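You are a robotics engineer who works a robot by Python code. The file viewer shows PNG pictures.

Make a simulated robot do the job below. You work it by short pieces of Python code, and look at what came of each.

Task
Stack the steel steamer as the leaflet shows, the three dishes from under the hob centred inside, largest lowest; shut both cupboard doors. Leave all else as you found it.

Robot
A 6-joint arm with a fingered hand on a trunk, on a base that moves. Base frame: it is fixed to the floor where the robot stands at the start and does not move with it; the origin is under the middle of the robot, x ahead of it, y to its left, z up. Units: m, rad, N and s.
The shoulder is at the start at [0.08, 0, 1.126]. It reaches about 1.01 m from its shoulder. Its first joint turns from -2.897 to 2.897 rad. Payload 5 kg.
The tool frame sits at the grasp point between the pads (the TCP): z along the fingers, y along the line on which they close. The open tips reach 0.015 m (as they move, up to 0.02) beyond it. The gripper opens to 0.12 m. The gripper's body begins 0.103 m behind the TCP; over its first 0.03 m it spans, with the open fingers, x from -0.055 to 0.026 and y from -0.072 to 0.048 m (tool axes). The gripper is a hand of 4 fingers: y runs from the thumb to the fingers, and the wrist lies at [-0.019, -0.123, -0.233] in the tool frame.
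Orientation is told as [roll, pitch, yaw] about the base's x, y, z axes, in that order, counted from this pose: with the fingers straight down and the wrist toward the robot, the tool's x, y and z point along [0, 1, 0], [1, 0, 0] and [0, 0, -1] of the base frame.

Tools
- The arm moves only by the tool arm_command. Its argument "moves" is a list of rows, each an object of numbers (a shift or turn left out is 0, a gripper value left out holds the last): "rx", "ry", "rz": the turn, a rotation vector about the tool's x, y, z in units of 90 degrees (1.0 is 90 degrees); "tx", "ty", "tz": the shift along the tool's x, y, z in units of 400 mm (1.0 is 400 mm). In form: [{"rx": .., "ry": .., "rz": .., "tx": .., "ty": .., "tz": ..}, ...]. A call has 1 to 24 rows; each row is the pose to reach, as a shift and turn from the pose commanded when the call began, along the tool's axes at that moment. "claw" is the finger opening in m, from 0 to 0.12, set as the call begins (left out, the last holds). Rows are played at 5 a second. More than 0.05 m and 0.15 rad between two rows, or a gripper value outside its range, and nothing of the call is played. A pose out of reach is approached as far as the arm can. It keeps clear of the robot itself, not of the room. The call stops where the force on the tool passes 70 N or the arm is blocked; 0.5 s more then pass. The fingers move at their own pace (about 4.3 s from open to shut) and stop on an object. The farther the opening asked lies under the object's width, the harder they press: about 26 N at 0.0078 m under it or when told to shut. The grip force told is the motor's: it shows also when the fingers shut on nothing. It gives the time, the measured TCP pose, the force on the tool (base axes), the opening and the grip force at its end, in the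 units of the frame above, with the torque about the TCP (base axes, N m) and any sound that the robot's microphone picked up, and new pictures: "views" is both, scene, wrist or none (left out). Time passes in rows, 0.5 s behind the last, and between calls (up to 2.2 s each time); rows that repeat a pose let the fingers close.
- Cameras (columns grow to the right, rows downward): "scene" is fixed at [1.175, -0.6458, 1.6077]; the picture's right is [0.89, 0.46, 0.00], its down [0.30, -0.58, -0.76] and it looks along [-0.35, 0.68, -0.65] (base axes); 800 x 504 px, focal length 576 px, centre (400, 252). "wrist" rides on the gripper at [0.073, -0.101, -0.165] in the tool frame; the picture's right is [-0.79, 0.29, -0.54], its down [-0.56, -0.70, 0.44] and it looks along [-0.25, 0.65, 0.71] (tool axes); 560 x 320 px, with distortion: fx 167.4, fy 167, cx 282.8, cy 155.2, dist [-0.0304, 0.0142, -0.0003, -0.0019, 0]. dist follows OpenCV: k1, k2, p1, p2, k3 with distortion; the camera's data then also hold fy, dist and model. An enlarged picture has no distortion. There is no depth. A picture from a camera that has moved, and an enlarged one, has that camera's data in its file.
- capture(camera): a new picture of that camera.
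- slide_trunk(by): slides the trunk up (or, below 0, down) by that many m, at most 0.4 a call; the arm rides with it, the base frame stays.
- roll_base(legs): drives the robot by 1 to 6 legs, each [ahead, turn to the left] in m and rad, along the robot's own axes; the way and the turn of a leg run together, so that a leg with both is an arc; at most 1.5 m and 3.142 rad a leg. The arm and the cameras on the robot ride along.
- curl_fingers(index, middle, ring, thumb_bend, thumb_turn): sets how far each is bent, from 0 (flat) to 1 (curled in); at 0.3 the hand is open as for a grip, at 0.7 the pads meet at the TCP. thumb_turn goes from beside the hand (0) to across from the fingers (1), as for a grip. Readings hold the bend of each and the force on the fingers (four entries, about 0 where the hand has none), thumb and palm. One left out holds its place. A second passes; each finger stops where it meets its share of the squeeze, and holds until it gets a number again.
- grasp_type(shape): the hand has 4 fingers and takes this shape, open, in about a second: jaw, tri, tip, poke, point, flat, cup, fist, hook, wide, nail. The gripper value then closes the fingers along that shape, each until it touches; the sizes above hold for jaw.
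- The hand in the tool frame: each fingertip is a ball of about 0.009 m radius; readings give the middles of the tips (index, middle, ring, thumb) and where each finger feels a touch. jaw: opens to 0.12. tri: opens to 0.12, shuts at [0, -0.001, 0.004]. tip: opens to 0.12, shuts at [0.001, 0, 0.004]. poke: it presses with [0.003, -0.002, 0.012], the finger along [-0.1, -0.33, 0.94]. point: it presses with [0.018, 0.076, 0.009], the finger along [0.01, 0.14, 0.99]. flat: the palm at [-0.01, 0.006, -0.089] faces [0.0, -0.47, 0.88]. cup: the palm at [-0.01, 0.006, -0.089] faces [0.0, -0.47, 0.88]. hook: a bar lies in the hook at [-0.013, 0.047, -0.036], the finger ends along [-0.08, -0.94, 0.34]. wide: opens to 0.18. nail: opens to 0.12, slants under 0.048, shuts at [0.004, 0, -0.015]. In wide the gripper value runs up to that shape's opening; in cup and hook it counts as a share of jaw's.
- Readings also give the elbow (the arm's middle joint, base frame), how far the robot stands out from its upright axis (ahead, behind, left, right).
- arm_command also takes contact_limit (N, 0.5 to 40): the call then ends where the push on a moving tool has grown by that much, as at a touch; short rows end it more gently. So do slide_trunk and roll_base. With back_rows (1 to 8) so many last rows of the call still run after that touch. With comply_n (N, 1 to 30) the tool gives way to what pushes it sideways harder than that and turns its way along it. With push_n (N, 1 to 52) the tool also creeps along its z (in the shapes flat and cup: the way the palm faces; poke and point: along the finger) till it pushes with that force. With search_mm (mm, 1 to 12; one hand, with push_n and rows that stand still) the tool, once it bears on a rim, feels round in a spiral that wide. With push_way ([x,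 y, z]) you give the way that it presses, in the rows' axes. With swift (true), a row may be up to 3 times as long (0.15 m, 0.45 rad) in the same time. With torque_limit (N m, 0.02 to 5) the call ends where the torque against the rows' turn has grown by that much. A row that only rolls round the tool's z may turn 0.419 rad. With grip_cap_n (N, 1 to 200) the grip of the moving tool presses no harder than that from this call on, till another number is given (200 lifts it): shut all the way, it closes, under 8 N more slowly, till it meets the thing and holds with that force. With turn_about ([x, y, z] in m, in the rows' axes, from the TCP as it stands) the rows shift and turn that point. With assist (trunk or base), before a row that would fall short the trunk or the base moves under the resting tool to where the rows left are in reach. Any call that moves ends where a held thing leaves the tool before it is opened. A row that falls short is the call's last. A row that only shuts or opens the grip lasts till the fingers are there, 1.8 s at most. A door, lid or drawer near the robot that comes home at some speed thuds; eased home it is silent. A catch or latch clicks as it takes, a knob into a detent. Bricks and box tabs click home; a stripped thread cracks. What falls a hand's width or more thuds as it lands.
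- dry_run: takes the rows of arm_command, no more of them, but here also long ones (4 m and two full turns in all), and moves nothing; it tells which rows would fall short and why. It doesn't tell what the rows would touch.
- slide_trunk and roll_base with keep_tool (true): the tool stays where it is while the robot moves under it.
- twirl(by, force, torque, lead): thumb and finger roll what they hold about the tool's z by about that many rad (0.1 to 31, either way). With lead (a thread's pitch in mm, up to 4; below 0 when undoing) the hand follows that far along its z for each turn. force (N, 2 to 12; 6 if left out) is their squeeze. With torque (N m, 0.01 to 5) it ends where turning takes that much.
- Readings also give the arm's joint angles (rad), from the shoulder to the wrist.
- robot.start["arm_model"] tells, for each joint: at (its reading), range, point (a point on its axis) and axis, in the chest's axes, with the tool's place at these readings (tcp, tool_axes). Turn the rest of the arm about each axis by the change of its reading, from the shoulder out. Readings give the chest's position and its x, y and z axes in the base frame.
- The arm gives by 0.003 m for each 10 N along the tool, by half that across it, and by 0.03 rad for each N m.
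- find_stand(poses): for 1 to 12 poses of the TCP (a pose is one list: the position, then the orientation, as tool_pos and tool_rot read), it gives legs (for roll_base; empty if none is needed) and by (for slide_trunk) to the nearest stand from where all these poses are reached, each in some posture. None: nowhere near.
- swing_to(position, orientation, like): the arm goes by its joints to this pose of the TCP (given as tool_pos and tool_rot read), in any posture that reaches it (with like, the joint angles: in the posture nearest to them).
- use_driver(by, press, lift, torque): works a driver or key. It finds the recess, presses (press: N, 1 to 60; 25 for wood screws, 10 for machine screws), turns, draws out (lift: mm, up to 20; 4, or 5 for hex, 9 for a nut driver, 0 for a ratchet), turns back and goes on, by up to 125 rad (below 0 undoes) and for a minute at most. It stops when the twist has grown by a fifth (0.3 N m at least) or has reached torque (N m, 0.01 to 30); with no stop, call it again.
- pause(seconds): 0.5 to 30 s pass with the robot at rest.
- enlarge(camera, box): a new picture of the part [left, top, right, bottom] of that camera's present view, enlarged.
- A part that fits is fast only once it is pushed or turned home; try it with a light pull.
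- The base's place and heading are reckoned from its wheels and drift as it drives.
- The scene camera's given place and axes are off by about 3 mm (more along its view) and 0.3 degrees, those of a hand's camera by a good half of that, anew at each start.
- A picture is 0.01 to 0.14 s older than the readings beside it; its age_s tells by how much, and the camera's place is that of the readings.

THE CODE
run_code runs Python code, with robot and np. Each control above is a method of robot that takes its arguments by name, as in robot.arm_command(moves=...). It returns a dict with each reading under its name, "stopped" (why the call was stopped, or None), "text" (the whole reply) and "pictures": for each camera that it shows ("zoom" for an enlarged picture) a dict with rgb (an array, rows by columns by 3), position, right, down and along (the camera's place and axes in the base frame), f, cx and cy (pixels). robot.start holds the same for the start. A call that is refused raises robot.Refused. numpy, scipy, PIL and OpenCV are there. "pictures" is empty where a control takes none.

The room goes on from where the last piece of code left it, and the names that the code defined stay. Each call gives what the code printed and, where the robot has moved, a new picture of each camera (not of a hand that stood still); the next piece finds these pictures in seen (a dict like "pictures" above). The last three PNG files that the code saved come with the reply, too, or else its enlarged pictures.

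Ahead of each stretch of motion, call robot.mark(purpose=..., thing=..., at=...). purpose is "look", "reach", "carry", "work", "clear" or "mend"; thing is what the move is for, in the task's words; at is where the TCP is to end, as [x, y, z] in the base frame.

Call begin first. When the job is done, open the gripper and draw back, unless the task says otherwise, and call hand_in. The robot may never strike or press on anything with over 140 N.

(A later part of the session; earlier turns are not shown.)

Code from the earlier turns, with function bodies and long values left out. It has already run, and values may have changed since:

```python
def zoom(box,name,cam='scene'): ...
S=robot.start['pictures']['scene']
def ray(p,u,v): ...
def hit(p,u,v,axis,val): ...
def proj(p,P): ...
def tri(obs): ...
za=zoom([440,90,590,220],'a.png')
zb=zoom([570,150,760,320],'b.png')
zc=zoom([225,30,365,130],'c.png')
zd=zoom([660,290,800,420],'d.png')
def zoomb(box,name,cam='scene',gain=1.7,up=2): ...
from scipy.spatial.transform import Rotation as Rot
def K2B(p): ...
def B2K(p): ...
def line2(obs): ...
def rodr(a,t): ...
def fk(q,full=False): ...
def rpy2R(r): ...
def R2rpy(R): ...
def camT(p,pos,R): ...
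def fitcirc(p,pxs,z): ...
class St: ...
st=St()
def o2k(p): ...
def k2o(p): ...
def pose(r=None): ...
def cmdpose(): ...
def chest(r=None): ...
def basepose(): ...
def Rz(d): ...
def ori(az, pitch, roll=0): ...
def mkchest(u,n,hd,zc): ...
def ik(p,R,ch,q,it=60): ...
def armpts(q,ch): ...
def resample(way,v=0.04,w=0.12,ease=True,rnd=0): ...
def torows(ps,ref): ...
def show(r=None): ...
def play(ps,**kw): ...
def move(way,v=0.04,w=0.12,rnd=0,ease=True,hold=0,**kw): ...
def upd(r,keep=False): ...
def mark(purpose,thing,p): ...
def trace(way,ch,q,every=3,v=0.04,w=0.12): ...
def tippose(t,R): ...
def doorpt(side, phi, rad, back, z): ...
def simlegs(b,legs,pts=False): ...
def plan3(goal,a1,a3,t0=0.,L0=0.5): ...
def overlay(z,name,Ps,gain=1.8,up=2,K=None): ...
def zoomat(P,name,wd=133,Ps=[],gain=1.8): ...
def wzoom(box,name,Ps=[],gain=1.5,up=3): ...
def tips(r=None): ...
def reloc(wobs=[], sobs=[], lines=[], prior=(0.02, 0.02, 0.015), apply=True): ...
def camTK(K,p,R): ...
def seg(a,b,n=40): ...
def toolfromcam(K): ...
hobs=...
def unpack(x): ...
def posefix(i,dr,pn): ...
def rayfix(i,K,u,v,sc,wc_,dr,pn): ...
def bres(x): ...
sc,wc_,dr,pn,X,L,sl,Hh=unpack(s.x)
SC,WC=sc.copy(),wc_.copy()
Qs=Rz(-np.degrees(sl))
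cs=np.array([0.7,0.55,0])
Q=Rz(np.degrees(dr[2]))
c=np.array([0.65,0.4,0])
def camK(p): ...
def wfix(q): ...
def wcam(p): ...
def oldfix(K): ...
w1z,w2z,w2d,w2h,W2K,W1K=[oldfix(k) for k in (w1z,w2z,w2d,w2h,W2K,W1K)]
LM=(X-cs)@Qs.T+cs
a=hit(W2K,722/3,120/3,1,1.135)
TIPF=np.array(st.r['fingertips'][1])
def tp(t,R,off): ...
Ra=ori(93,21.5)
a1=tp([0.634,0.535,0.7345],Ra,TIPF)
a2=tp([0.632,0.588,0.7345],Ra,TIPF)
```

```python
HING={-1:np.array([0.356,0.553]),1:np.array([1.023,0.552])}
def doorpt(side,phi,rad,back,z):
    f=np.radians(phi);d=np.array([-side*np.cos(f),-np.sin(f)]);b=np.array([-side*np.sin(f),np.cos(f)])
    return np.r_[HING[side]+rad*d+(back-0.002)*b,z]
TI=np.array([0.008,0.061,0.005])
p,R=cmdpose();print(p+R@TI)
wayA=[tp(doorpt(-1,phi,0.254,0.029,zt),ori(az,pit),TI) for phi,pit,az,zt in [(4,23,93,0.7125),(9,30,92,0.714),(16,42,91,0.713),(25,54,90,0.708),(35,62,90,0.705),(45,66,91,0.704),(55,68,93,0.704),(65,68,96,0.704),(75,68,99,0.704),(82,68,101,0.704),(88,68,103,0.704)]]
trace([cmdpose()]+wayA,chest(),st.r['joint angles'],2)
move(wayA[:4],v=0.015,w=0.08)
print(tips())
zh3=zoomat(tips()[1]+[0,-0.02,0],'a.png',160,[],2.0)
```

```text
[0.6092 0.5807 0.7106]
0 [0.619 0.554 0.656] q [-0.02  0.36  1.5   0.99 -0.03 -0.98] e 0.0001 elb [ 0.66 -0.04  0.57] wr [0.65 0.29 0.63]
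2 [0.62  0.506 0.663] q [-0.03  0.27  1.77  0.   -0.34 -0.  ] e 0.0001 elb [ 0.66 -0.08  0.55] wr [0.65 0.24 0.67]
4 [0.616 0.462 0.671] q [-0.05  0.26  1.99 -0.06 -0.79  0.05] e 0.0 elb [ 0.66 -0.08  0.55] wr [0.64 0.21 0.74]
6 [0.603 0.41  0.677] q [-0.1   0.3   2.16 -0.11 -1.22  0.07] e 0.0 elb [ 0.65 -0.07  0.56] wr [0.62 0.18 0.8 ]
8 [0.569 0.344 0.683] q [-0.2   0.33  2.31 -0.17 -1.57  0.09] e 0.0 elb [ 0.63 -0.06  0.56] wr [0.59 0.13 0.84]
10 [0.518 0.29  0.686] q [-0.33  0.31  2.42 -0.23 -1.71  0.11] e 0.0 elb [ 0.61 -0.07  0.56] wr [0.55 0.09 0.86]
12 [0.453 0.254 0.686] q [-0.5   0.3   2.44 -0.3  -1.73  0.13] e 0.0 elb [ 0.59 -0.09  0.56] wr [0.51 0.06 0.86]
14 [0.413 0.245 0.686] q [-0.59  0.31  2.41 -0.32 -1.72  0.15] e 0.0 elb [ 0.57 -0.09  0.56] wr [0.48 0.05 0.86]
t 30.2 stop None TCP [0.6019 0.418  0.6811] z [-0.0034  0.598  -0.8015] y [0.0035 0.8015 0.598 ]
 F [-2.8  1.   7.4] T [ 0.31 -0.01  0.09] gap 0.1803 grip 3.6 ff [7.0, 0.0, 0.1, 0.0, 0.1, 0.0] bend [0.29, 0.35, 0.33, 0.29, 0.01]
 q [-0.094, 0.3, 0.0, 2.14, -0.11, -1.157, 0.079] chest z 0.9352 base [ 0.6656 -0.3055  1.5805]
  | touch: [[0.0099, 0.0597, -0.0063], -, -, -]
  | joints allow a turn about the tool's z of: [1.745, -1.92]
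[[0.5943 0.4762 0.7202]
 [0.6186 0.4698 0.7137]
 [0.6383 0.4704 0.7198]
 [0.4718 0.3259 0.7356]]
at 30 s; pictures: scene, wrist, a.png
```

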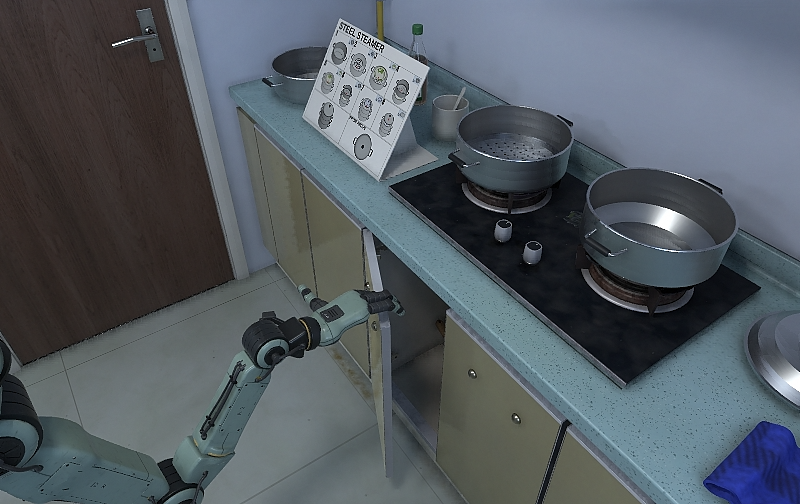

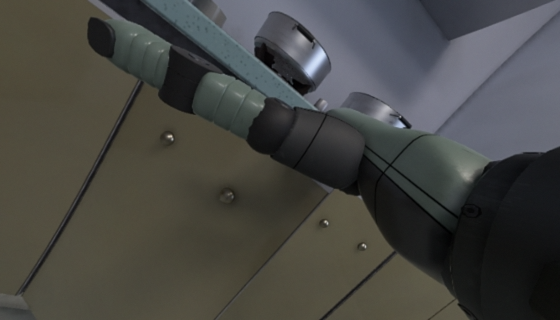

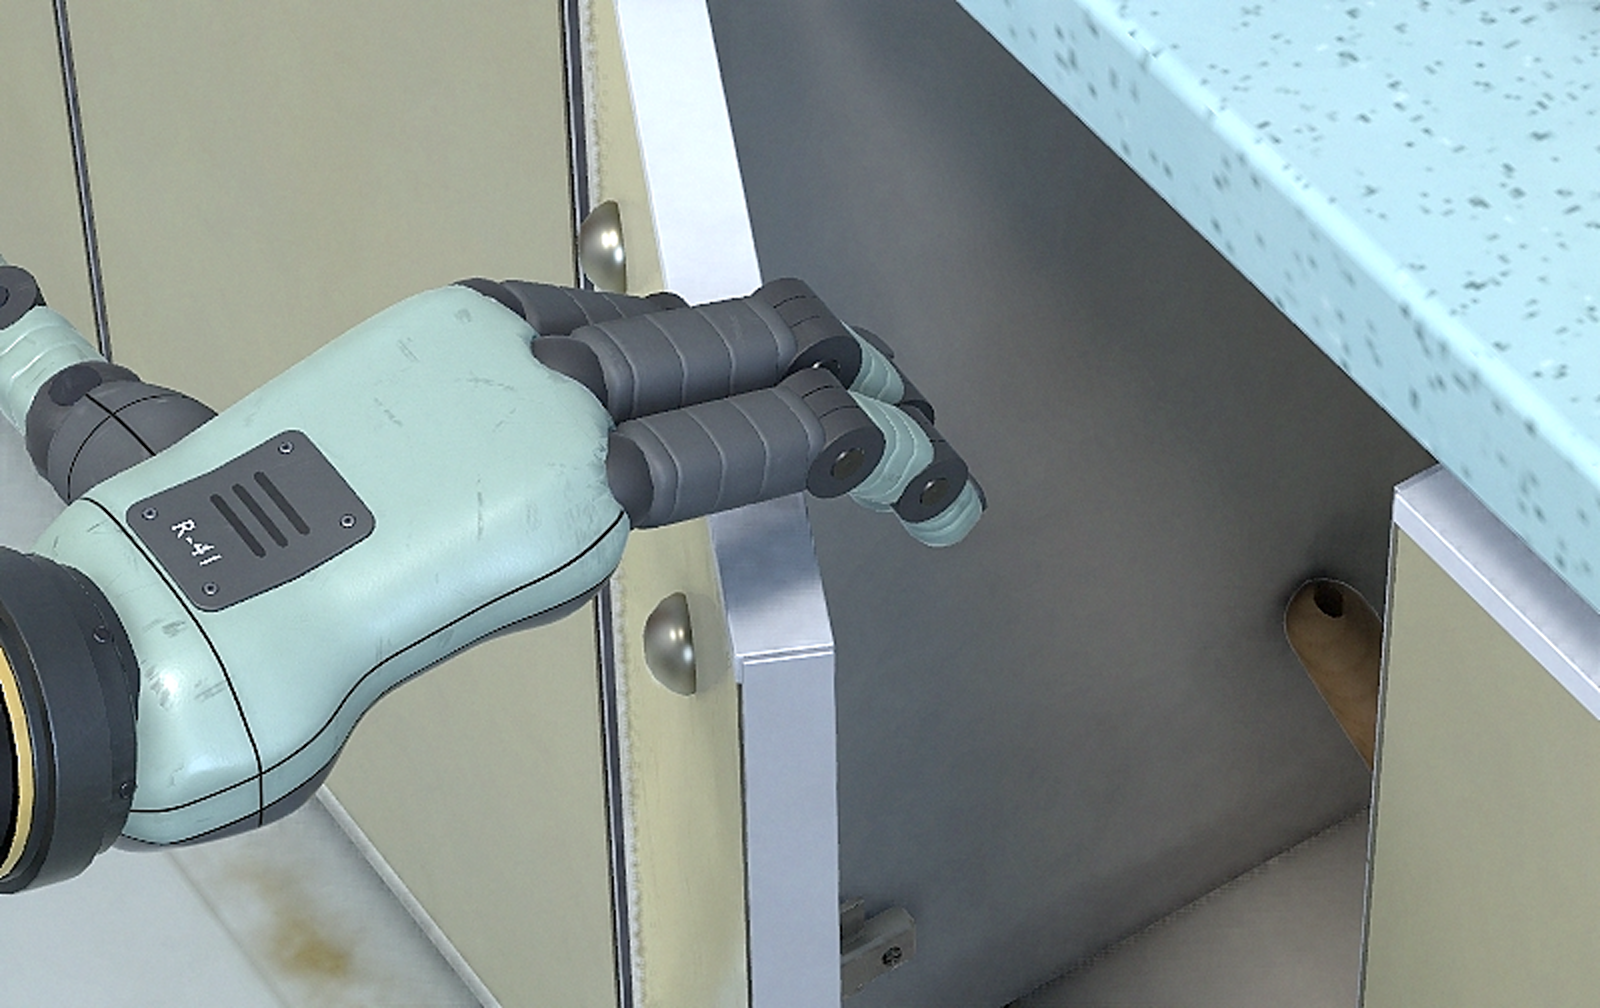

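```python
print(hit(zh3,738/2,655/2,2,0.7225),hit(zh3,833/2,648/2,2,0.7225),hit(zh3,612/2,0,2,0.7225))
move(wayA[4:],v=0.022,w=0.08)
print(tips())
zh3=zoomat([0.38,0.40,0.70],'a.png',180,[],2.0)
zin=zoomat([0.5,0.68,0.25],'b.png',200,[],2.6)
```

```text
[0.652  0.4105 0.7225] [0.6616 0.4277 0.7225] [0.464  0.4984 0.7225]
t 33.4 stop None TCP [0.4119 0.2459 0.6862] z [-0.0772  0.3609 -0.9294] y [-0.2043  0.9067  0.3691]
 F [0.4 0.2 0.9] T [ 0.   -0.01  0.  ] gap 0.1768 grip 0.0 ff [0.0, 0.0, 0.1, 0.0, 0.1, 0.1] bend [0.36, 0.35, 0.33, 0.29, 0.01]
 q [-0.595, 0.319, 0.0, 2.409, -0.332, -1.73, 0.15] chest z 0.9365 base [ 0.6656 -0.3055  1.5805]
  | joints allow a turn about the tool's z of: [0.873, -1.222]
[[0.3945 0.2993 0.7014]
 [0.4152 0.3066 0.7043]
 [0.4339 0.3131 0.7102]
 [0.3009 0.1442 0.7617]]
at 33 s; pictures: scene, wrist, a.png, b.png
```

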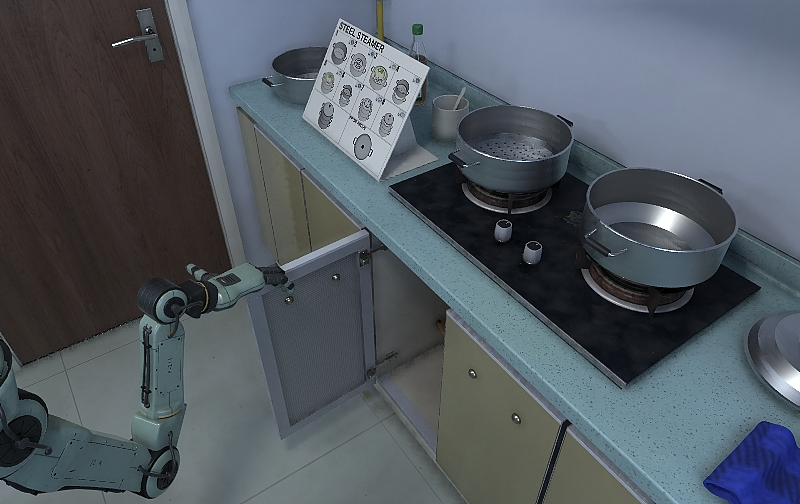

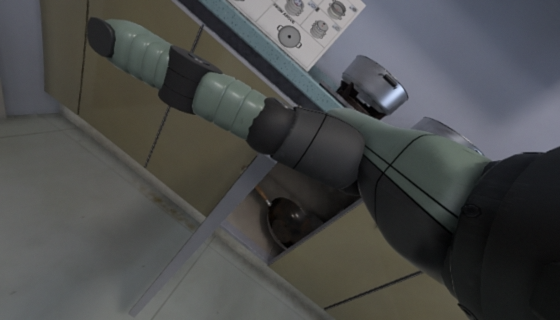

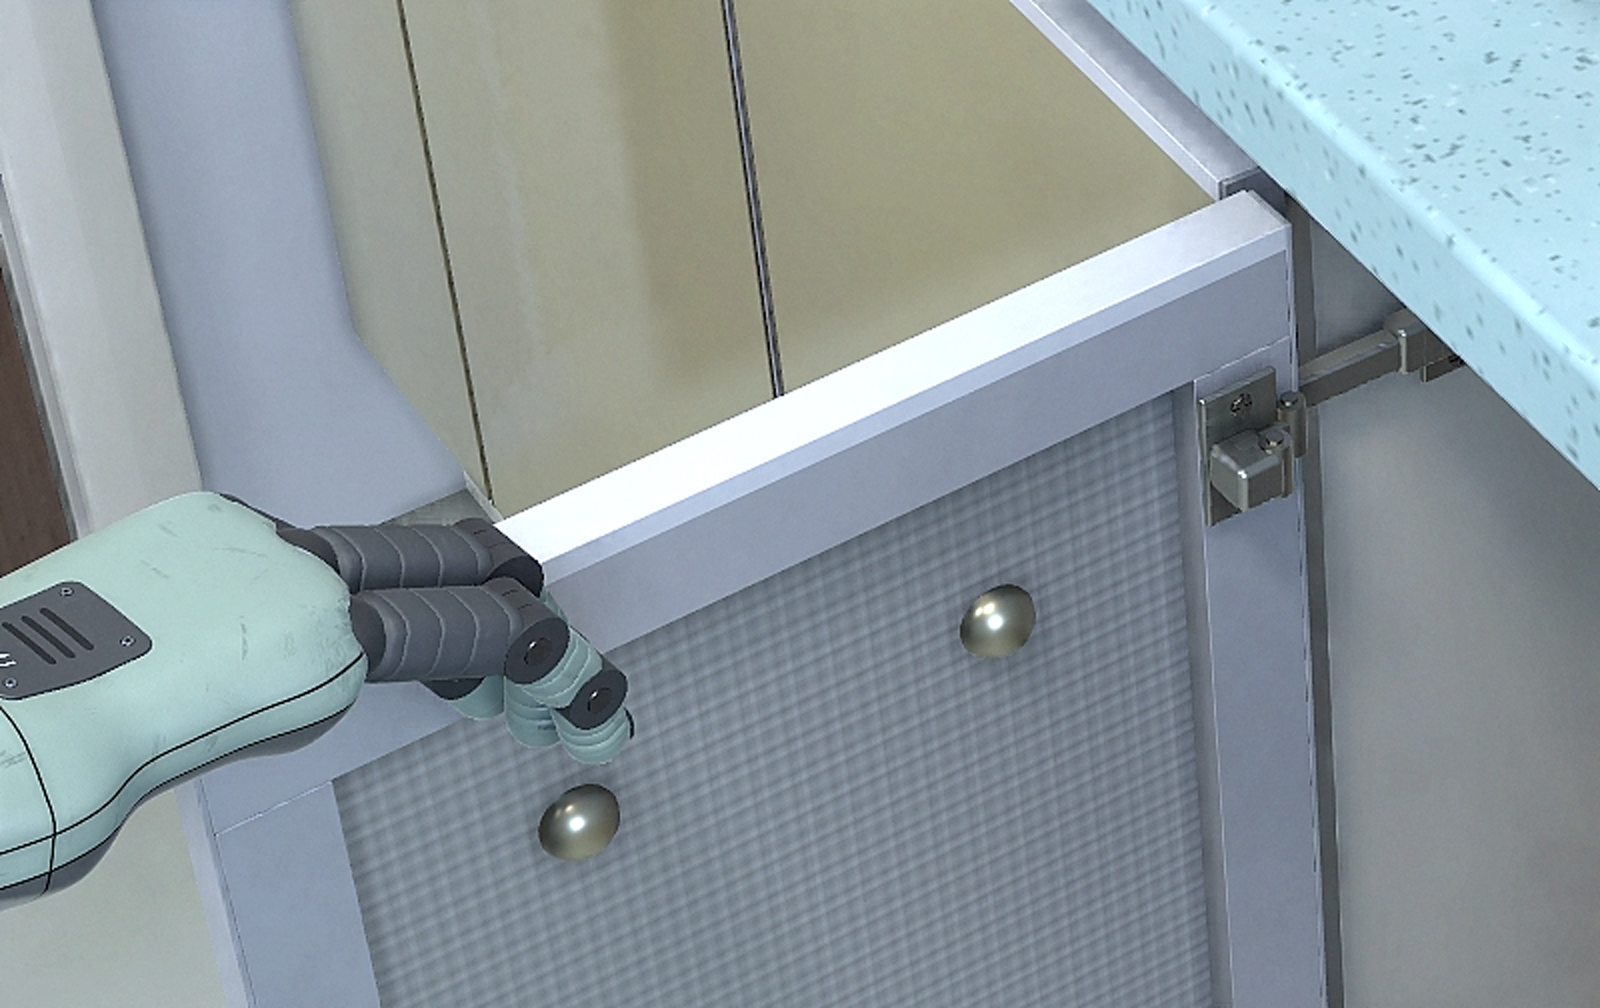

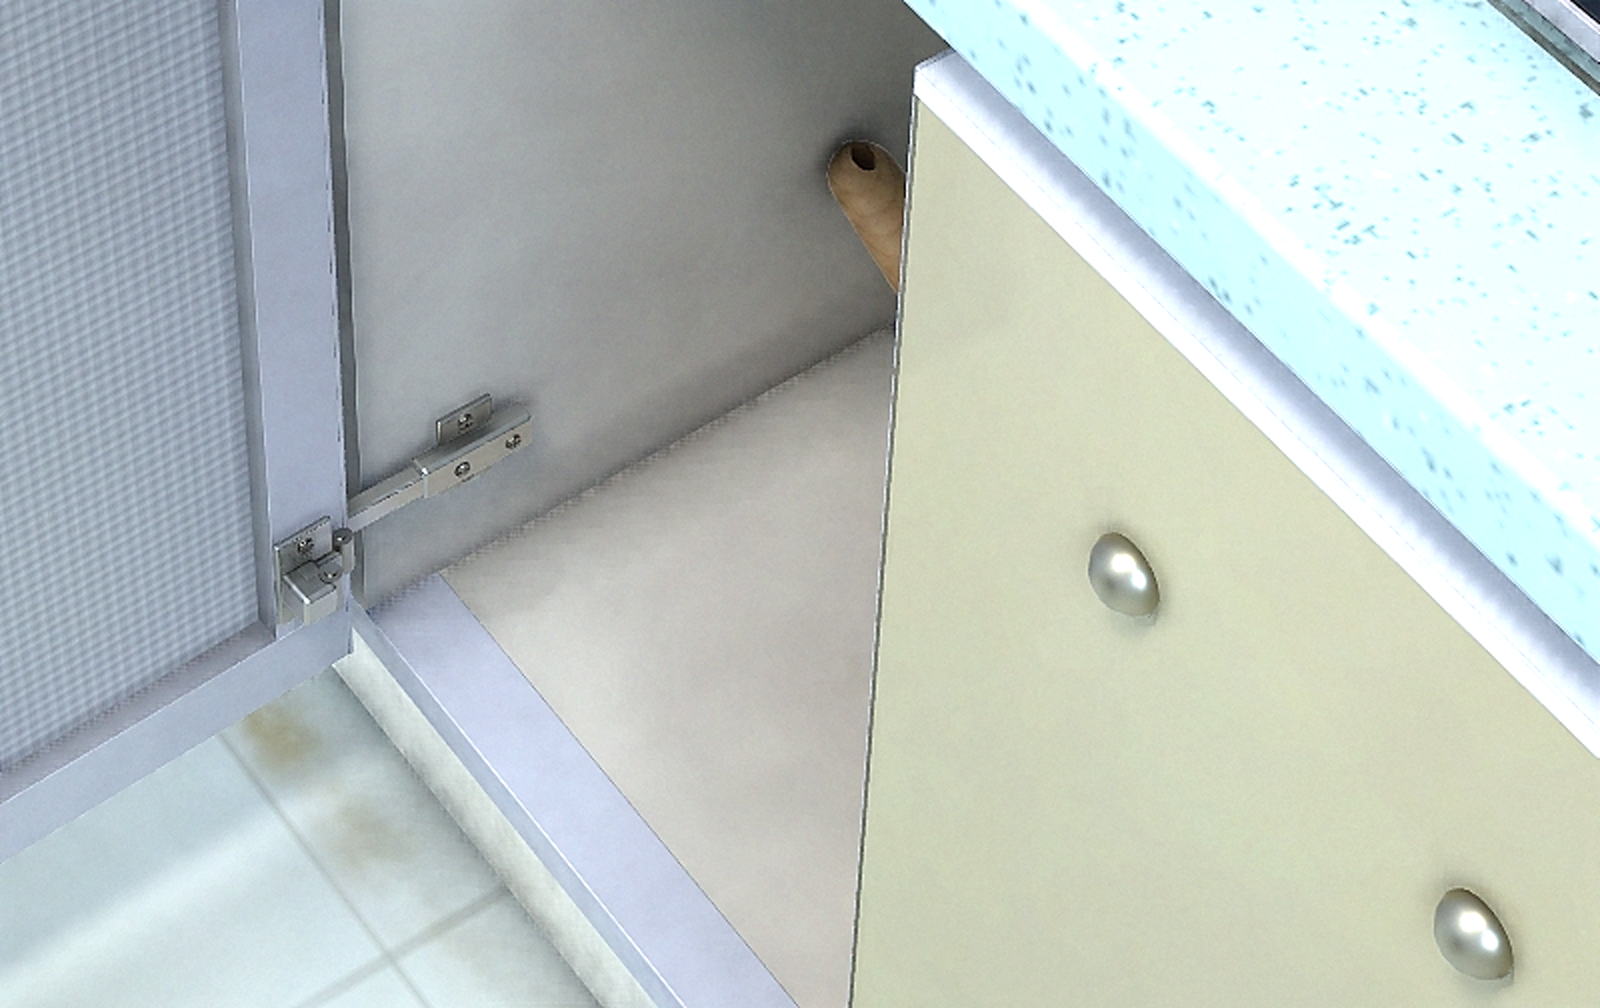

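```python
print('doorA',hit(zh3,1248/2,190/2,2,0.7225),hit(zh3,1289/2,226/2,2,0.7225),hit(zh3,545/2,562/2,2,0.7225),hit(zh3,495/2,524/2,2,0.7225))
print('floor front',hit(zin,660/2,1000/2,1,0.572),hit(zin,368/2,612/2,1,0.572))
Rb=ori(83.5,22.5)
b0=tp([0.741,0.50,0.736],Rb,TIPF);b1=tp([0.744,0.53,0.7345],Rb,TIPF);b2=tp([0.750,0.588,0.7345],Rb,TIPF)
way=[(np.array([0.50,0.25,0.70]),ori(100,66)),(np.array([0.64,0.33,0.685]),ori(90,48)),b1]
trace([cmdpose()]+way+[b2],chest(),st.r['joint angles'],2)
mark('reach','right cupboard door',b2[0])
upd(robot.curl_fingers(index=0.2,middle=0.22,ring=0.22),keep=True)
way[-1]=tp([0.743,0.52,0.735],Rb,TIPF)
move(way,rnd=1.5);print(tips())
W3K=wzoom([0,100,400,320],'a.png',gain=2.5)
```

```text
doorA [0.3548 0.5561 0.7225] [0.3751 0.5569 0.7225] [0.3835 0.3251 0.7225] [0.3628 0.321  0.7225]
floor front [0.5619 0.572  0.1014] [0.3632 0.572  0.1198]
0 [0.413 0.245 0.686] q [-0.59  0.31  2.41 -0.32 -1.72  0.15] e 0.0 elb [ 0.57 -0.09  0.56] wr [0.48 0.05 0.86]
2 [0.475 0.249 0.696] q [-0.44  0.28  2.51 -0.23 -1.74  0.09] e 0.0 elb [ 0.6  -0.09  0.56] wr [0.53 0.05 0.86]
4 [0.546 0.276 0.695] q [-0.25  0.19  2.52 -0.14 -1.55  0.06] e 0.0 elb [ 0.64 -0.11  0.54] wr [0.59 0.06 0.84]
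6 [0.614 0.315 0.688] q [-0.08  0.09  2.45 -0.06 -1.22  0.03] e 0.0 elb [ 0.66 -0.15  0.53] wr [0.64 0.07 0.79]
8 [0.661 0.372 0.678] q [ 0.03  0.07  2.27 -0.01 -0.84  0.  ] e 0.0 elb [ 0.67 -0.16  0.53] wr [0.67 0.12 0.74]
10 [0.697 0.442 0.666] q [ 0.08  0.13  1.98 -0.   -0.44 -0.  ] e 0.0 elb [ 0.67 -0.13  0.54] wr [0.7  0.18 0.68]
12 [0.727 0.512 0.656] q [ 0.12  0.26  1.65 -0.08 -0.09  0.08] e 0.0001 elb [ 0.68 -0.08  0.55] wr [0.72 0.25 0.63]
14 [0.731 0.555 0.656] q [ 0.12  0.37  1.5  -0.18 -0.04  0.18] e 0.0001 elb [ 0.69 -0.04  0.57] wr [0.72 0.29 0.63]
t 34.6 stop None TCP [0.4123 0.246  0.6861] z [-0.0792  0.3605 -0.9294] y [-0.2043  0.9067  0.3691]
 F [0.5 0.3 0.2] T [-0.02 -0.03 -0.01] gap 0.1854 grip 0.1 ff [0.2, 0.0, 0.1, 0.1, 0.1, 0.0] bend [0.18, 0.22, 0.22, 0.29, 0.01]
 q [-0.593, 0.319, 0.0, 2.41, -0.33, -1.73, 0.152] chest z 0.9365 base [ 0.6656 -0.3055  1.5805]
  | mean force: [0.17, -0.05, -0.1]
t 37.8 stop None TCP [0.7239 0.488  0.6546] z [ 0.1106  0.9149 -0.3883] y [0.047  0.3855 0.9215]
 F [ 0.2 -0.1 -1.4] T [ 0.02  0.03 -0.01] gap 0.1848 grip 0.0 ff [0.0, 0.0, 0.1, 0.0, 0.0, 0.1] bend [0.2, 0.22, 0.22, 0.29, 0.01]
 q [0.113, 0.201, 0.0, 1.742, -0.12, -0.126, 0.117] chest z 0.9365 base [ 0.6656 -0.3055  1.5805]
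  | joints allow a turn about the tool's z of: [0.0, 0.0]
[[0.7181 0.5186 0.7366]
 [0.7419 0.5218 0.7336]
 [0.7635 0.5116 0.733 ]
 [0.5817 0.3976 0.6544]]
at 38 s; pictures: scene, wrist, a.png
```

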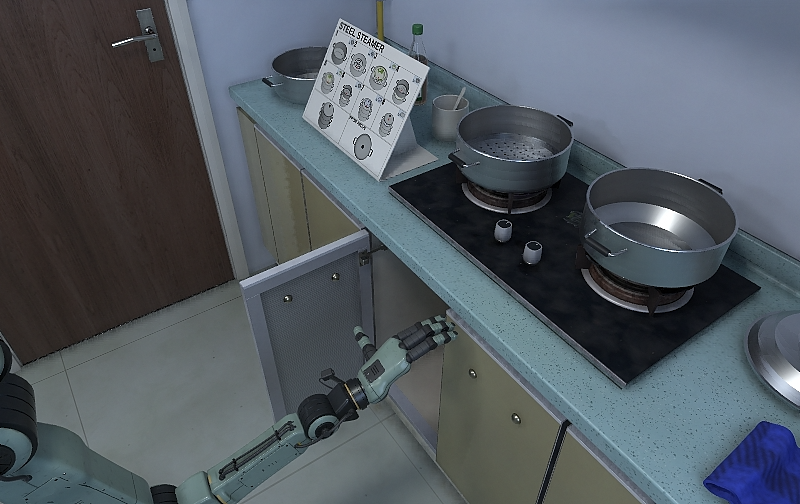

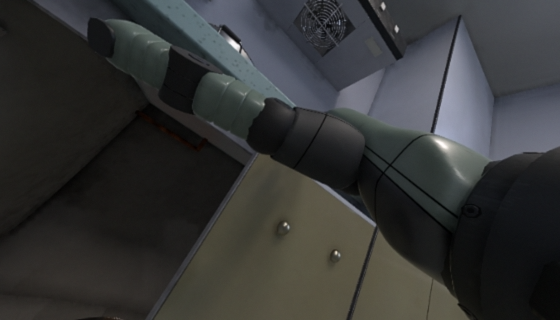

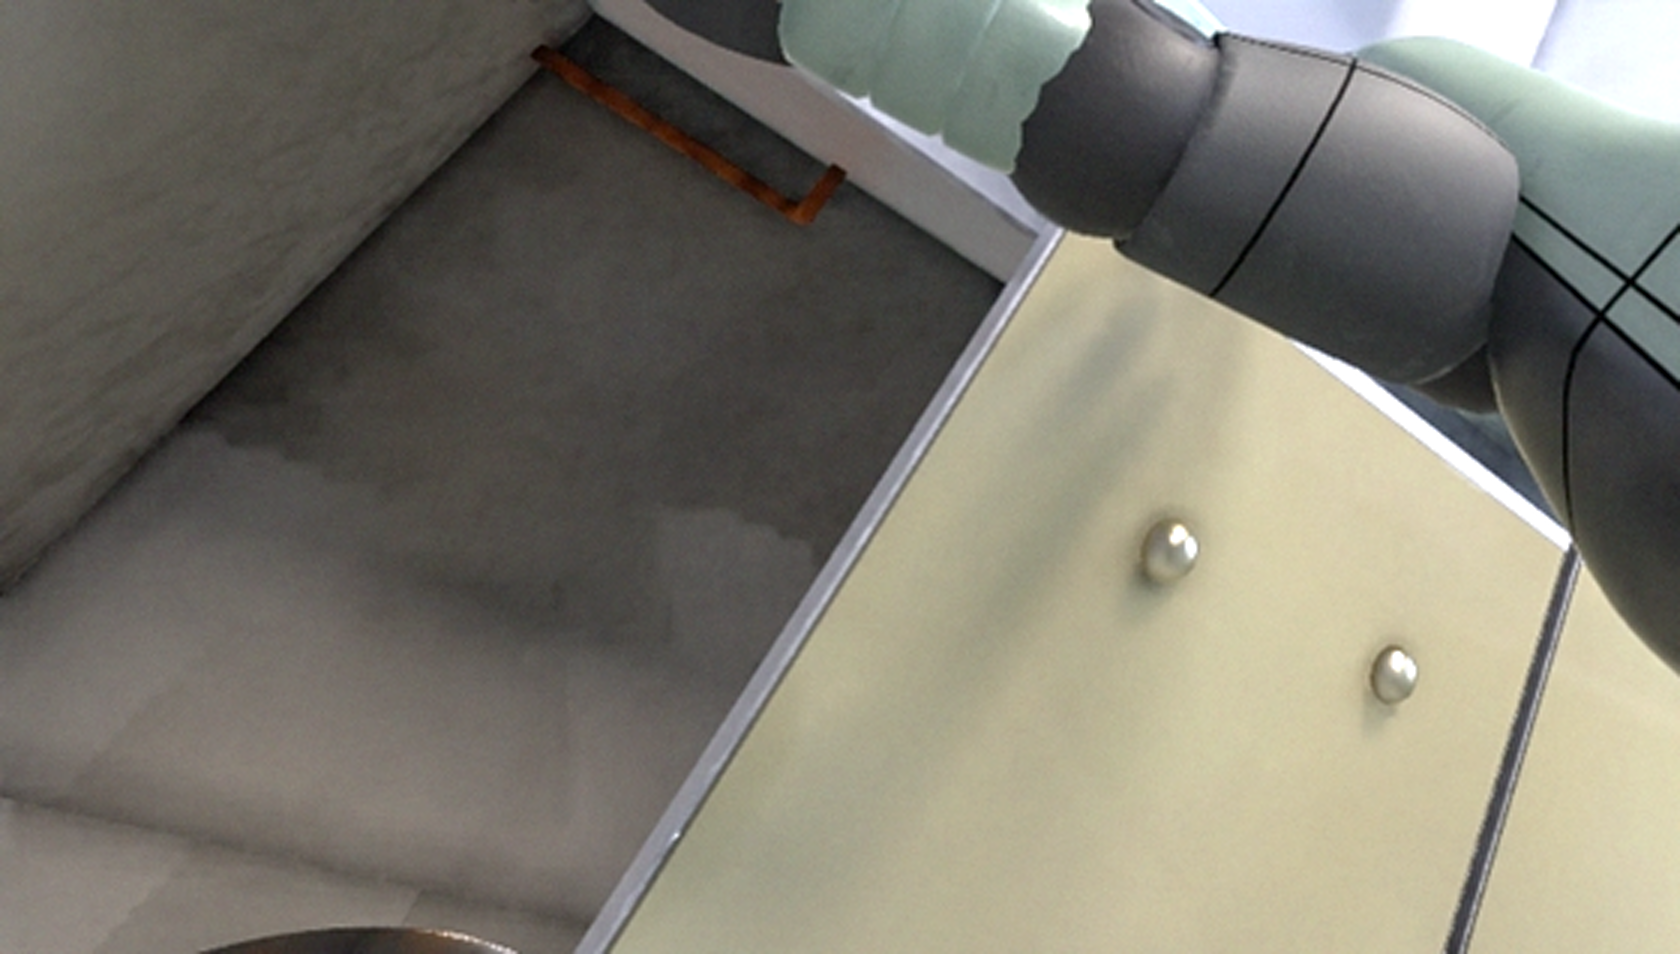

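```python
b2=tp([0.750,0.588,0.7355],Rb,TIPF)
r=move([b2],v=0.02,contact_limit=5);print(tips())
assert not r['stopped']
mark('work','right cupboard door',[0.95,0.25,0.685])
upd(robot.curl_fingers(index=0.26,middle=0.32,ring=0.30),keep=True);print(st.r['fingertips'],tips())
TM=np.array([-0.0143,0.0645,0.0048])
wayB=[tp(doorpt(1,phi,0.272,bk,zt),ori(az,pit),TM) for phi,pit,az,bk,zt in [(4,23.5,83.5,0.030,0.715),(9,31,83.5,0.031,0.7145),(16,43,84,0.032,0.712),(25,55,85,0.036,0.706),(35,63,85,0.038,0.701),(45,68,84,0.040,0.699),(55,70,82,0.042,0.698),(65,70,79,0.044,0.698),(75,70,76,0.046,0.698),(82,70,74,0.047,0.698),(88,70,72,0.047,0.698)]]
trace([cmdpose()]+wayB,chest(),st.r['joint angles'],3)
move(wayB[:4],v=0.015,w=0.08);print(tips())
```

```text
t 41.3 stop stopped in row 5: the force on the tool changed by as much as was asked; the commanded pose now lies on the row's line, as far along as the tool got TCP [0.7318 0.5548 0.656 ] z [ 0.1068  0.9161 -0.3865] y [0.046  0.3837 0.9223]
 F [-0.5  0.1 -2. ] T [0.12 0.02 0.01] gap 0.1848 grip 1.4 ff [0.1, 2.3, 0.0, 0.0, 0.0, 0.0] bend [0.2, 0.22, 0.22, 0.29, 0.01]
 q [0.117, 0.365, 0.0, 1.503, -0.236, -0.051, 0.234] chest z 0.9365 base [ 0.6656 -0.3055  1.5805]
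  | touch: [-, [-0.0139, 0.0896, -0.0542], -, -]
  | joints allow a turn about the tool's z of: [0.0, 0.0]
  | stopped in row 5: the force on the tool changed by as much as was asked; the commanded pose now lies on the row's line, as far along as the tool got
[[0.726  0.5852 0.7381]
 [0.7501 0.5873 0.7335]
 [0.7714 0.5785 0.7344]
 [0.59   0.4639 0.6557]]
Traceback (most recent call last):
  File "code29", line 4, in <module>
    assert not r['stopped']
           ^^^^^^^^^^^^^^^^
AssertionError
at 41 s; pictures: scene, wrist
```

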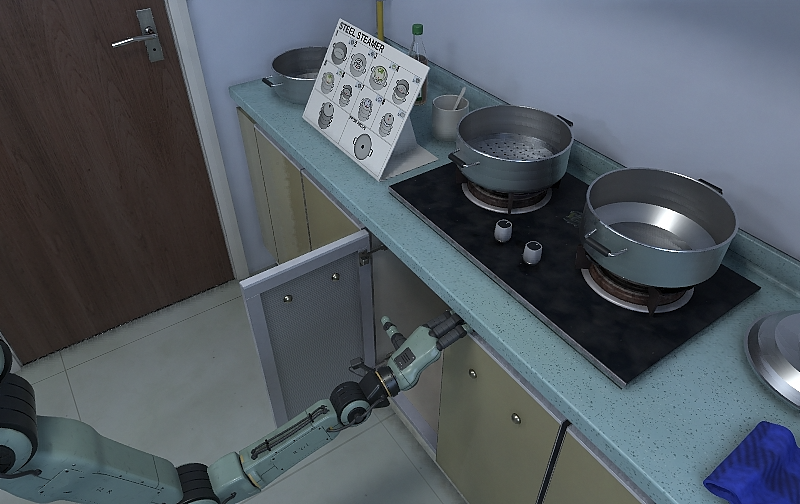

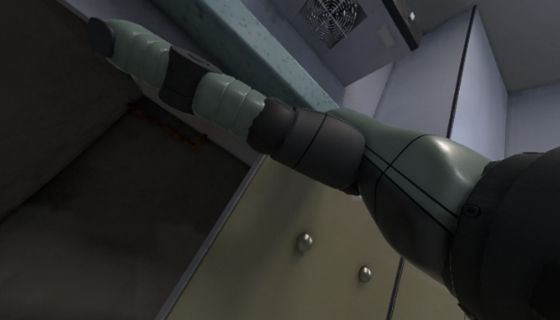

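```python
mark('work','right cupboard door',[0.95,0.25,0.685])
upd(robot.curl_fingers(index=0.26,middle=0.32,ring=0.30));st.cmd=(k2o(b2[0]),st.Rc.T@b2[1]);print(st.r['fingertips'],tips())
TM=np.array([-0.0143,0.0645,0.0048])
wayB=[tp(doorpt(1,phi,0.272,bk,zt),ori(az,pit),TM) for phi,pit,az,bk,zt in [(4,23,83.5,0.030,0.7145),(9,31,83.5,0.031,0.7145),(16,43,84,0.032,0.712),(25,55,85,0.036,0.706),(35,63,85,0.038,0.701),(45,68,84,0.040,0.699),(55,70,82,0.042,0.698),(65,70,79,0.044,0.698),(75,70,76,0.046,0.698),(82,70,74,0.047,0.698),(88,70,72,0.047,0.698)]]
trace([cmdpose()]+wayB,chest(),st.r['joint angles'],3)
move(wayB[:4],v=0.015,w=0.08);print(tips())
```

```text
t 42.6 stop None TCP [0.7322 0.5538 0.6627] z [ 0.1064  0.9208 -0.3754] y [0.0447 0.3727 0.9269]
 F [1.5 0.8 7.8] T [0.14 0.04 0.01] gap 0.181 grip 6.9 ff [7.2, 2.7, 4.5, 0.0, 0.0, 0.1] bend [0.26, 0.31, 0.31, 0.29, 0.01]
 q [0.115, 0.368, 0.0, 1.51, -0.229, -0.051, 0.227] chest z 0.9377 base [ 0.6656 -0.3055  1.5805]
  | mean force: [1.24, -0.17, 3.92]
  | touch: [[0.0101, 0.0547, -0.0204], [-0.0134, 0.0841, -0.0513], [-0.0355, 0.0617, -0.0042], -]
[[0.0084, 0.0737, 0.0023], [-0.0138, 0.0666, 0.0071], [-0.0353, 0.067, 0.0008], [0.1303, -0.0417, -0.0983]] [[0.7274 0.5843 0.7302]
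 [0.7496 0.5835 0.7217]
 [0.7703 0.5754 0.7244]
 [0.5904 0.4627 0.6611]]
0 [0.731 0.555 0.657] q [ 0.12  0.37  1.49 -0.14 -0.04  0.14] e 0.0001 elb [ 0.68 -0.04  0.57] wr [0.72 0.29 0.63]
3 [0.733 0.483 0.665] q [ 0.14  0.26  1.88  0.04 -0.56 -0.04] e 0.0 elb [ 0.68 -0.08  0.55] wr [0.72 0.22 0.7 ]
6 [0.746 0.406 0.673] q [ 0.21  0.3   2.15  0.11 -1.22 -0.08] e 0.0 elb [ 0.7  -0.07  0.56] wr [0.74 0.17 0.8 ]
9 [0.801 0.305 0.68 ] q [ 0.39  0.34  2.35  0.21 -1.69 -0.11] e 0.0 elb [ 0.73 -0.06  0.57] wr [0.8  0.11 0.85]
12 [0.895 0.239 0.68 ] q [ 0.65  0.31  2.41  0.32 -1.76 -0.15] e 0.0 elb [ 0.76 -0.09  0.56] wr [0.86 0.04 0.86]
14 [0.936 0.227 0.68 ] q [ 0.73  0.33  2.38  0.35 -1.74 -0.17] e 0.0 elb [ 0.78 -0.1   0.57] wr [0.89 0.04 0.86]
t 45.3 stop None TCP [0.7432 0.4099 0.6714] z [ 0.0518  0.5623 -0.8253] y [0.0786 0.8216 0.5646]
 F [ 0.6 -0.3 -1.4] T [-0.01 -0.   -0.03] gap 0.1811 grip 0.1 ff [0.0, 0.1, 0.1, 0.0, 0.1, 0.1] bend [0.27, 0.33, 0.3, 0.29, 0.01]
 q [0.194, 0.304, 0.0, 2.142, 0.091, -1.201, -0.059] chest z 0.9374 base [ 0.6656 -0.3055  1.5805]
  | joints allow a turn about the tool's z of: [1.745, -1.745]
[[0.7414 0.4733 0.7121]
 [0.763  0.4636 0.7014]
 [0.7838 0.4627 0.7104]
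 [0.6051 0.3327 0.7292]]
at 45 s; pictures: scene, wrist
```

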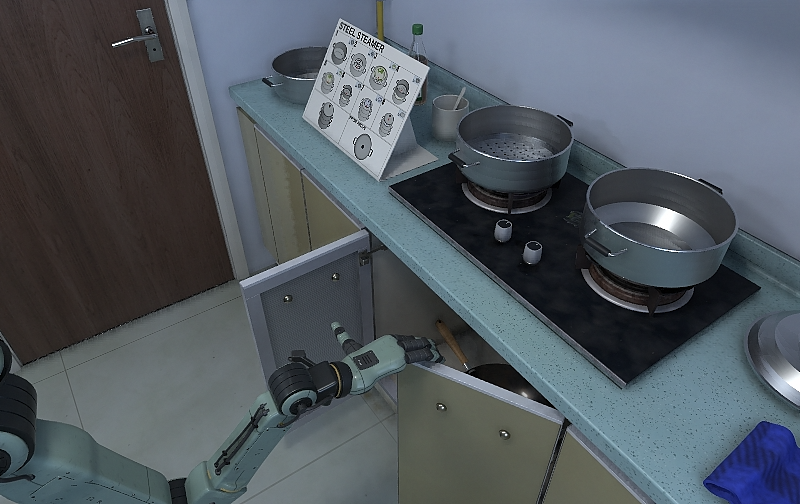

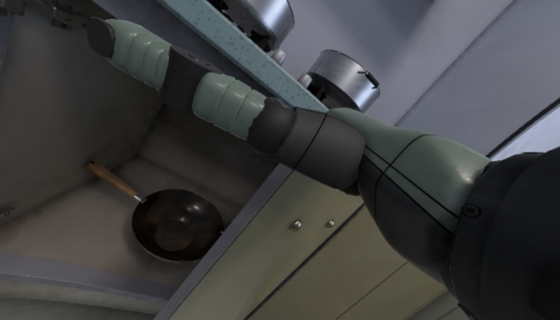

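```python
W4K=wcam(seen['wrist']);w4p=wzoom([290,35,410,115],'a.png')
move(wayB[4:],v=0.022,w=0.08);print(tips())
W5K=wcam(seen['wrist']);overlay(W5K,'b.png',[],2.2,3,W5K)
```

```text
t 48.7 stop None TCP [0.933  0.2231 0.681 ] z [ 0.1025  0.3184 -0.9424] y [0.2968 0.8945 0.3344]
 F [-0.7  0.9  0.3] T [-0.01 -0.    0.01] gap 0.181 grip 0.1 ff [0.0, 0.1, 0.0, 0.0, 0.1, 0.1] bend [0.27, 0.33, 0.3, 0.29, 0.01]
 q [0.737, 0.33, 0.0, 2.393, 0.344, -1.765, -0.162] chest z 0.9374 base [ 0.6656 -0.3055  1.5805]
  | joints allow a turn about the tool's z of: [1.047, -0.873]
[[0.9481 0.2932 0.7042]
 [0.9662 0.2765 0.6959]
 [0.9879 0.2741 0.7043]
 [0.7869 0.1954 0.7601]]
at 49 s; pictures: scene, wrist, a.png, b.png
```

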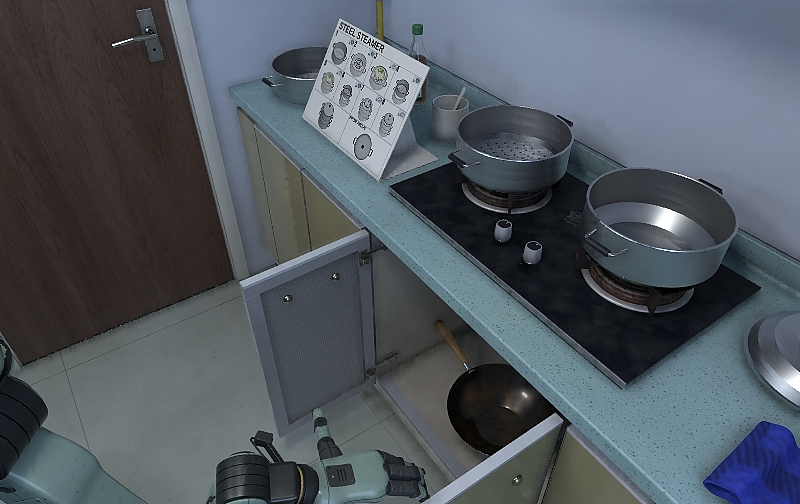

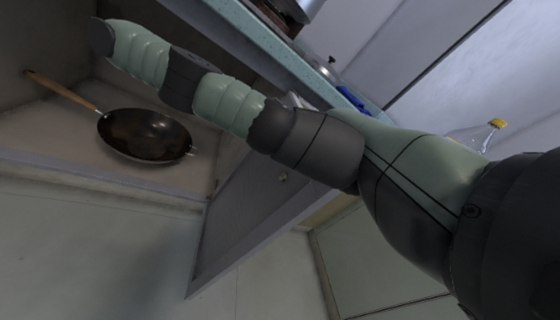

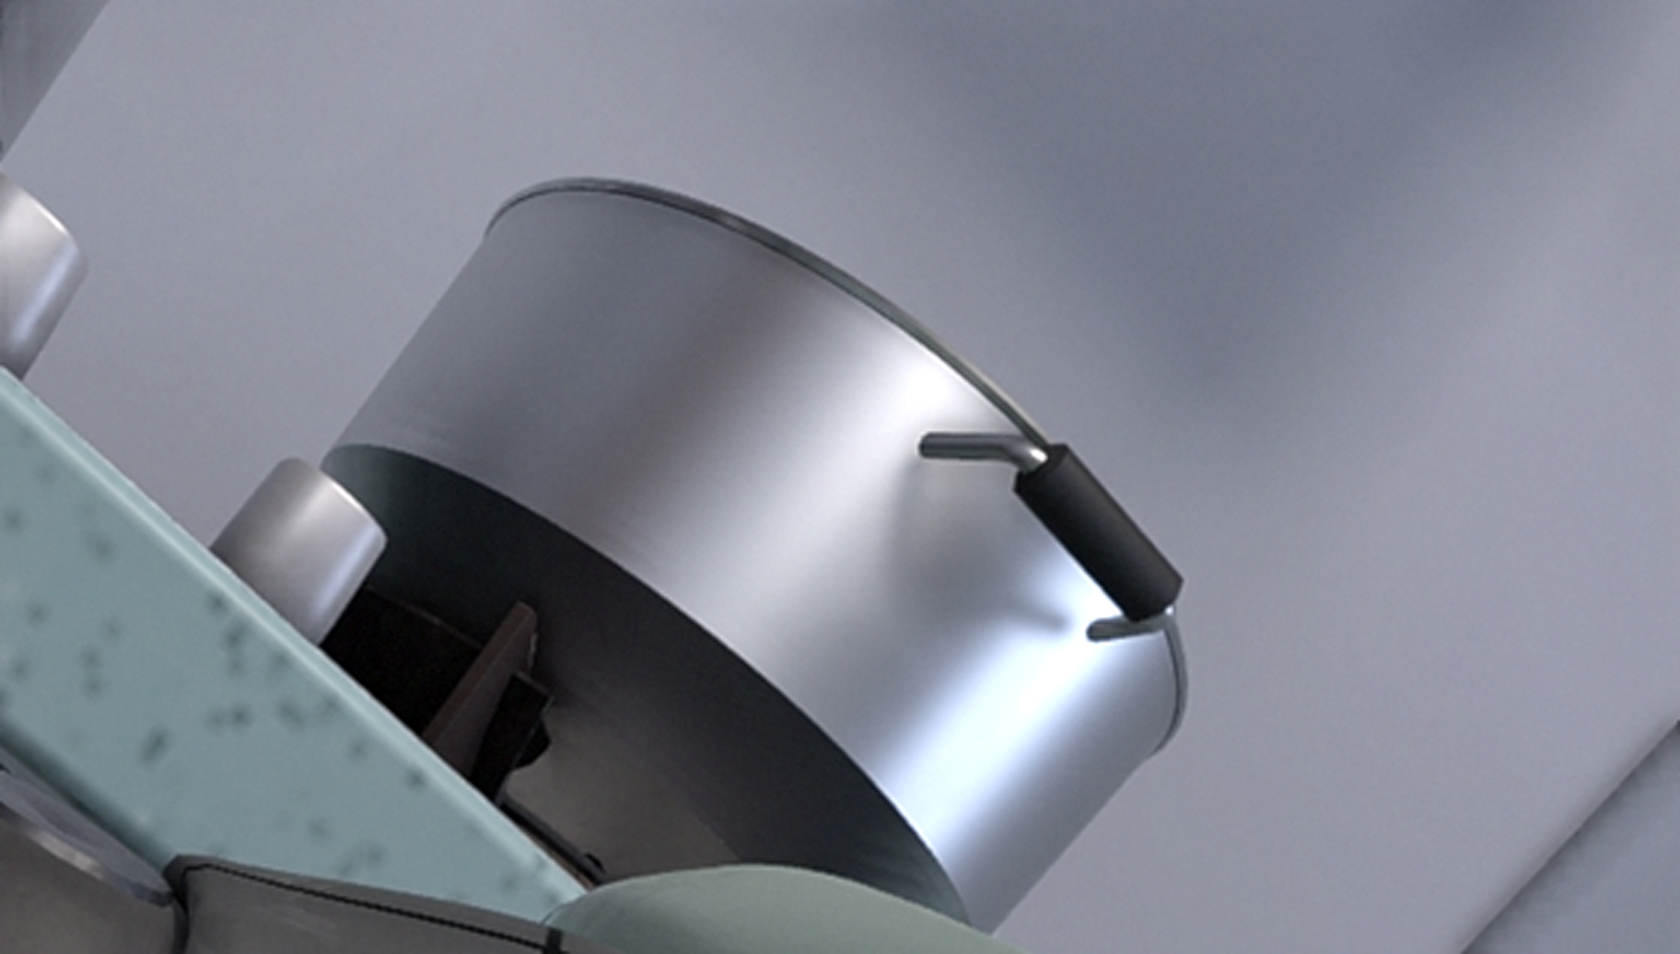

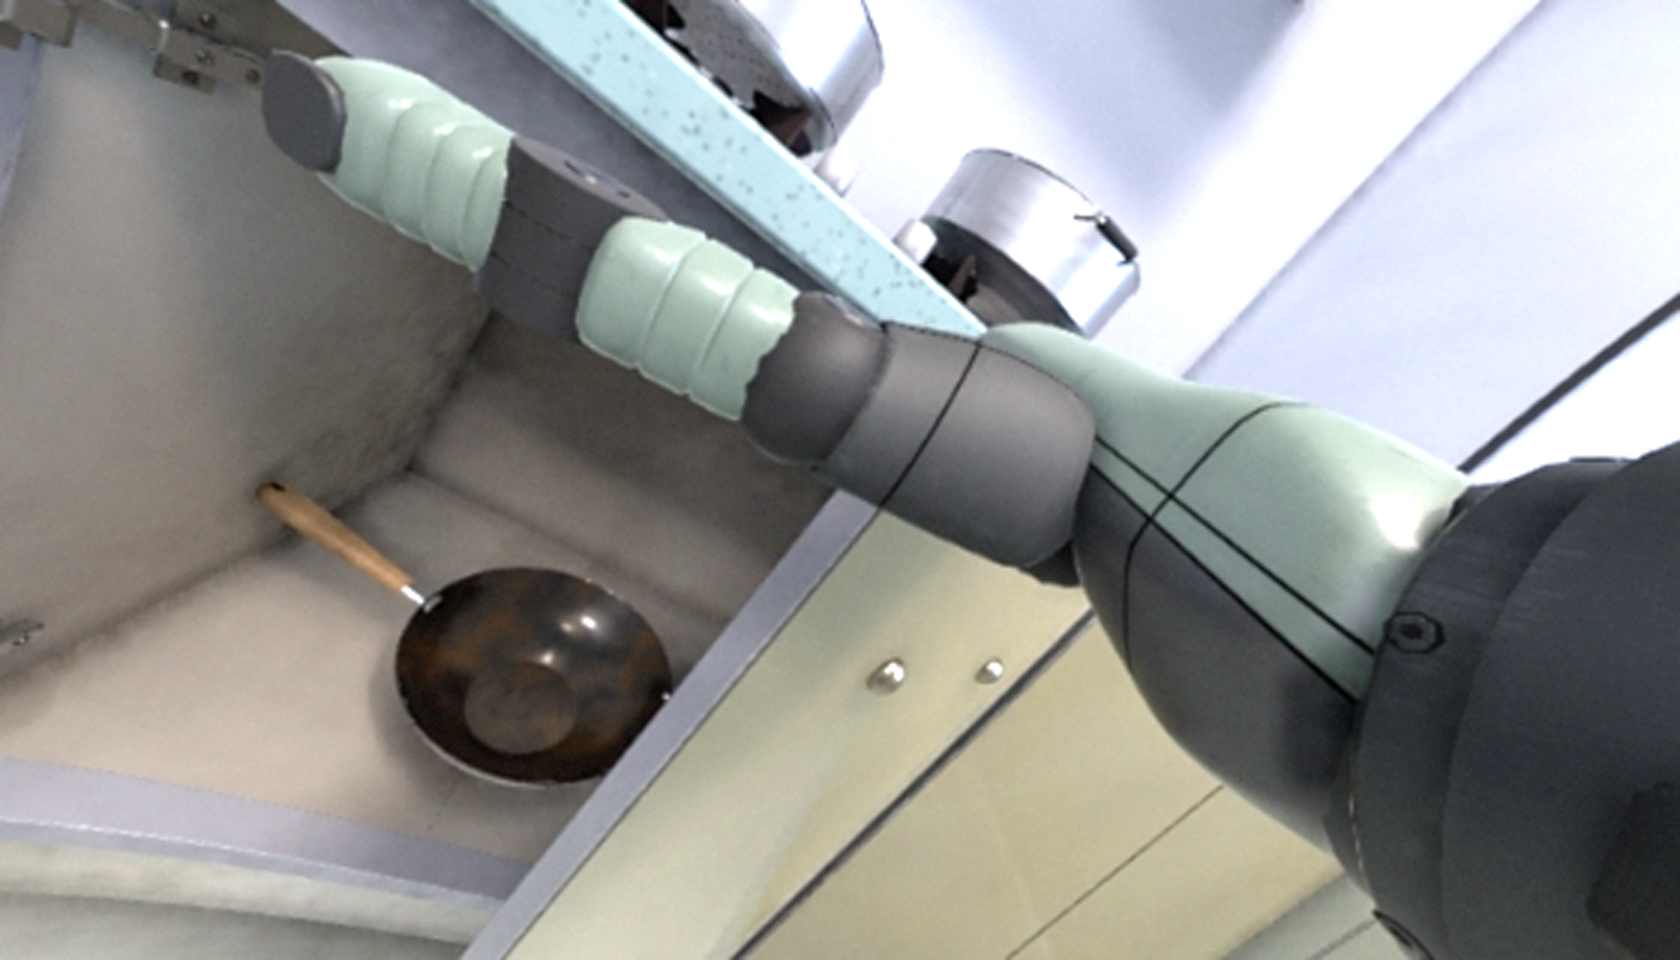

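```python
W5K=wcam(seen['wrist']);overlay(W5K,'a.png',[],2.0,3,W5K)
w5a=wzoom([250,0,410,130],'b.png')
zin=zoomat([0.62,0.72,0.25],'c.png',260,[],2.4)
print(W5K['position'])
```

```text
[0.8194 0.1015 0.8003]
at 49 s; pictures: a.png, b.png, c.png
```

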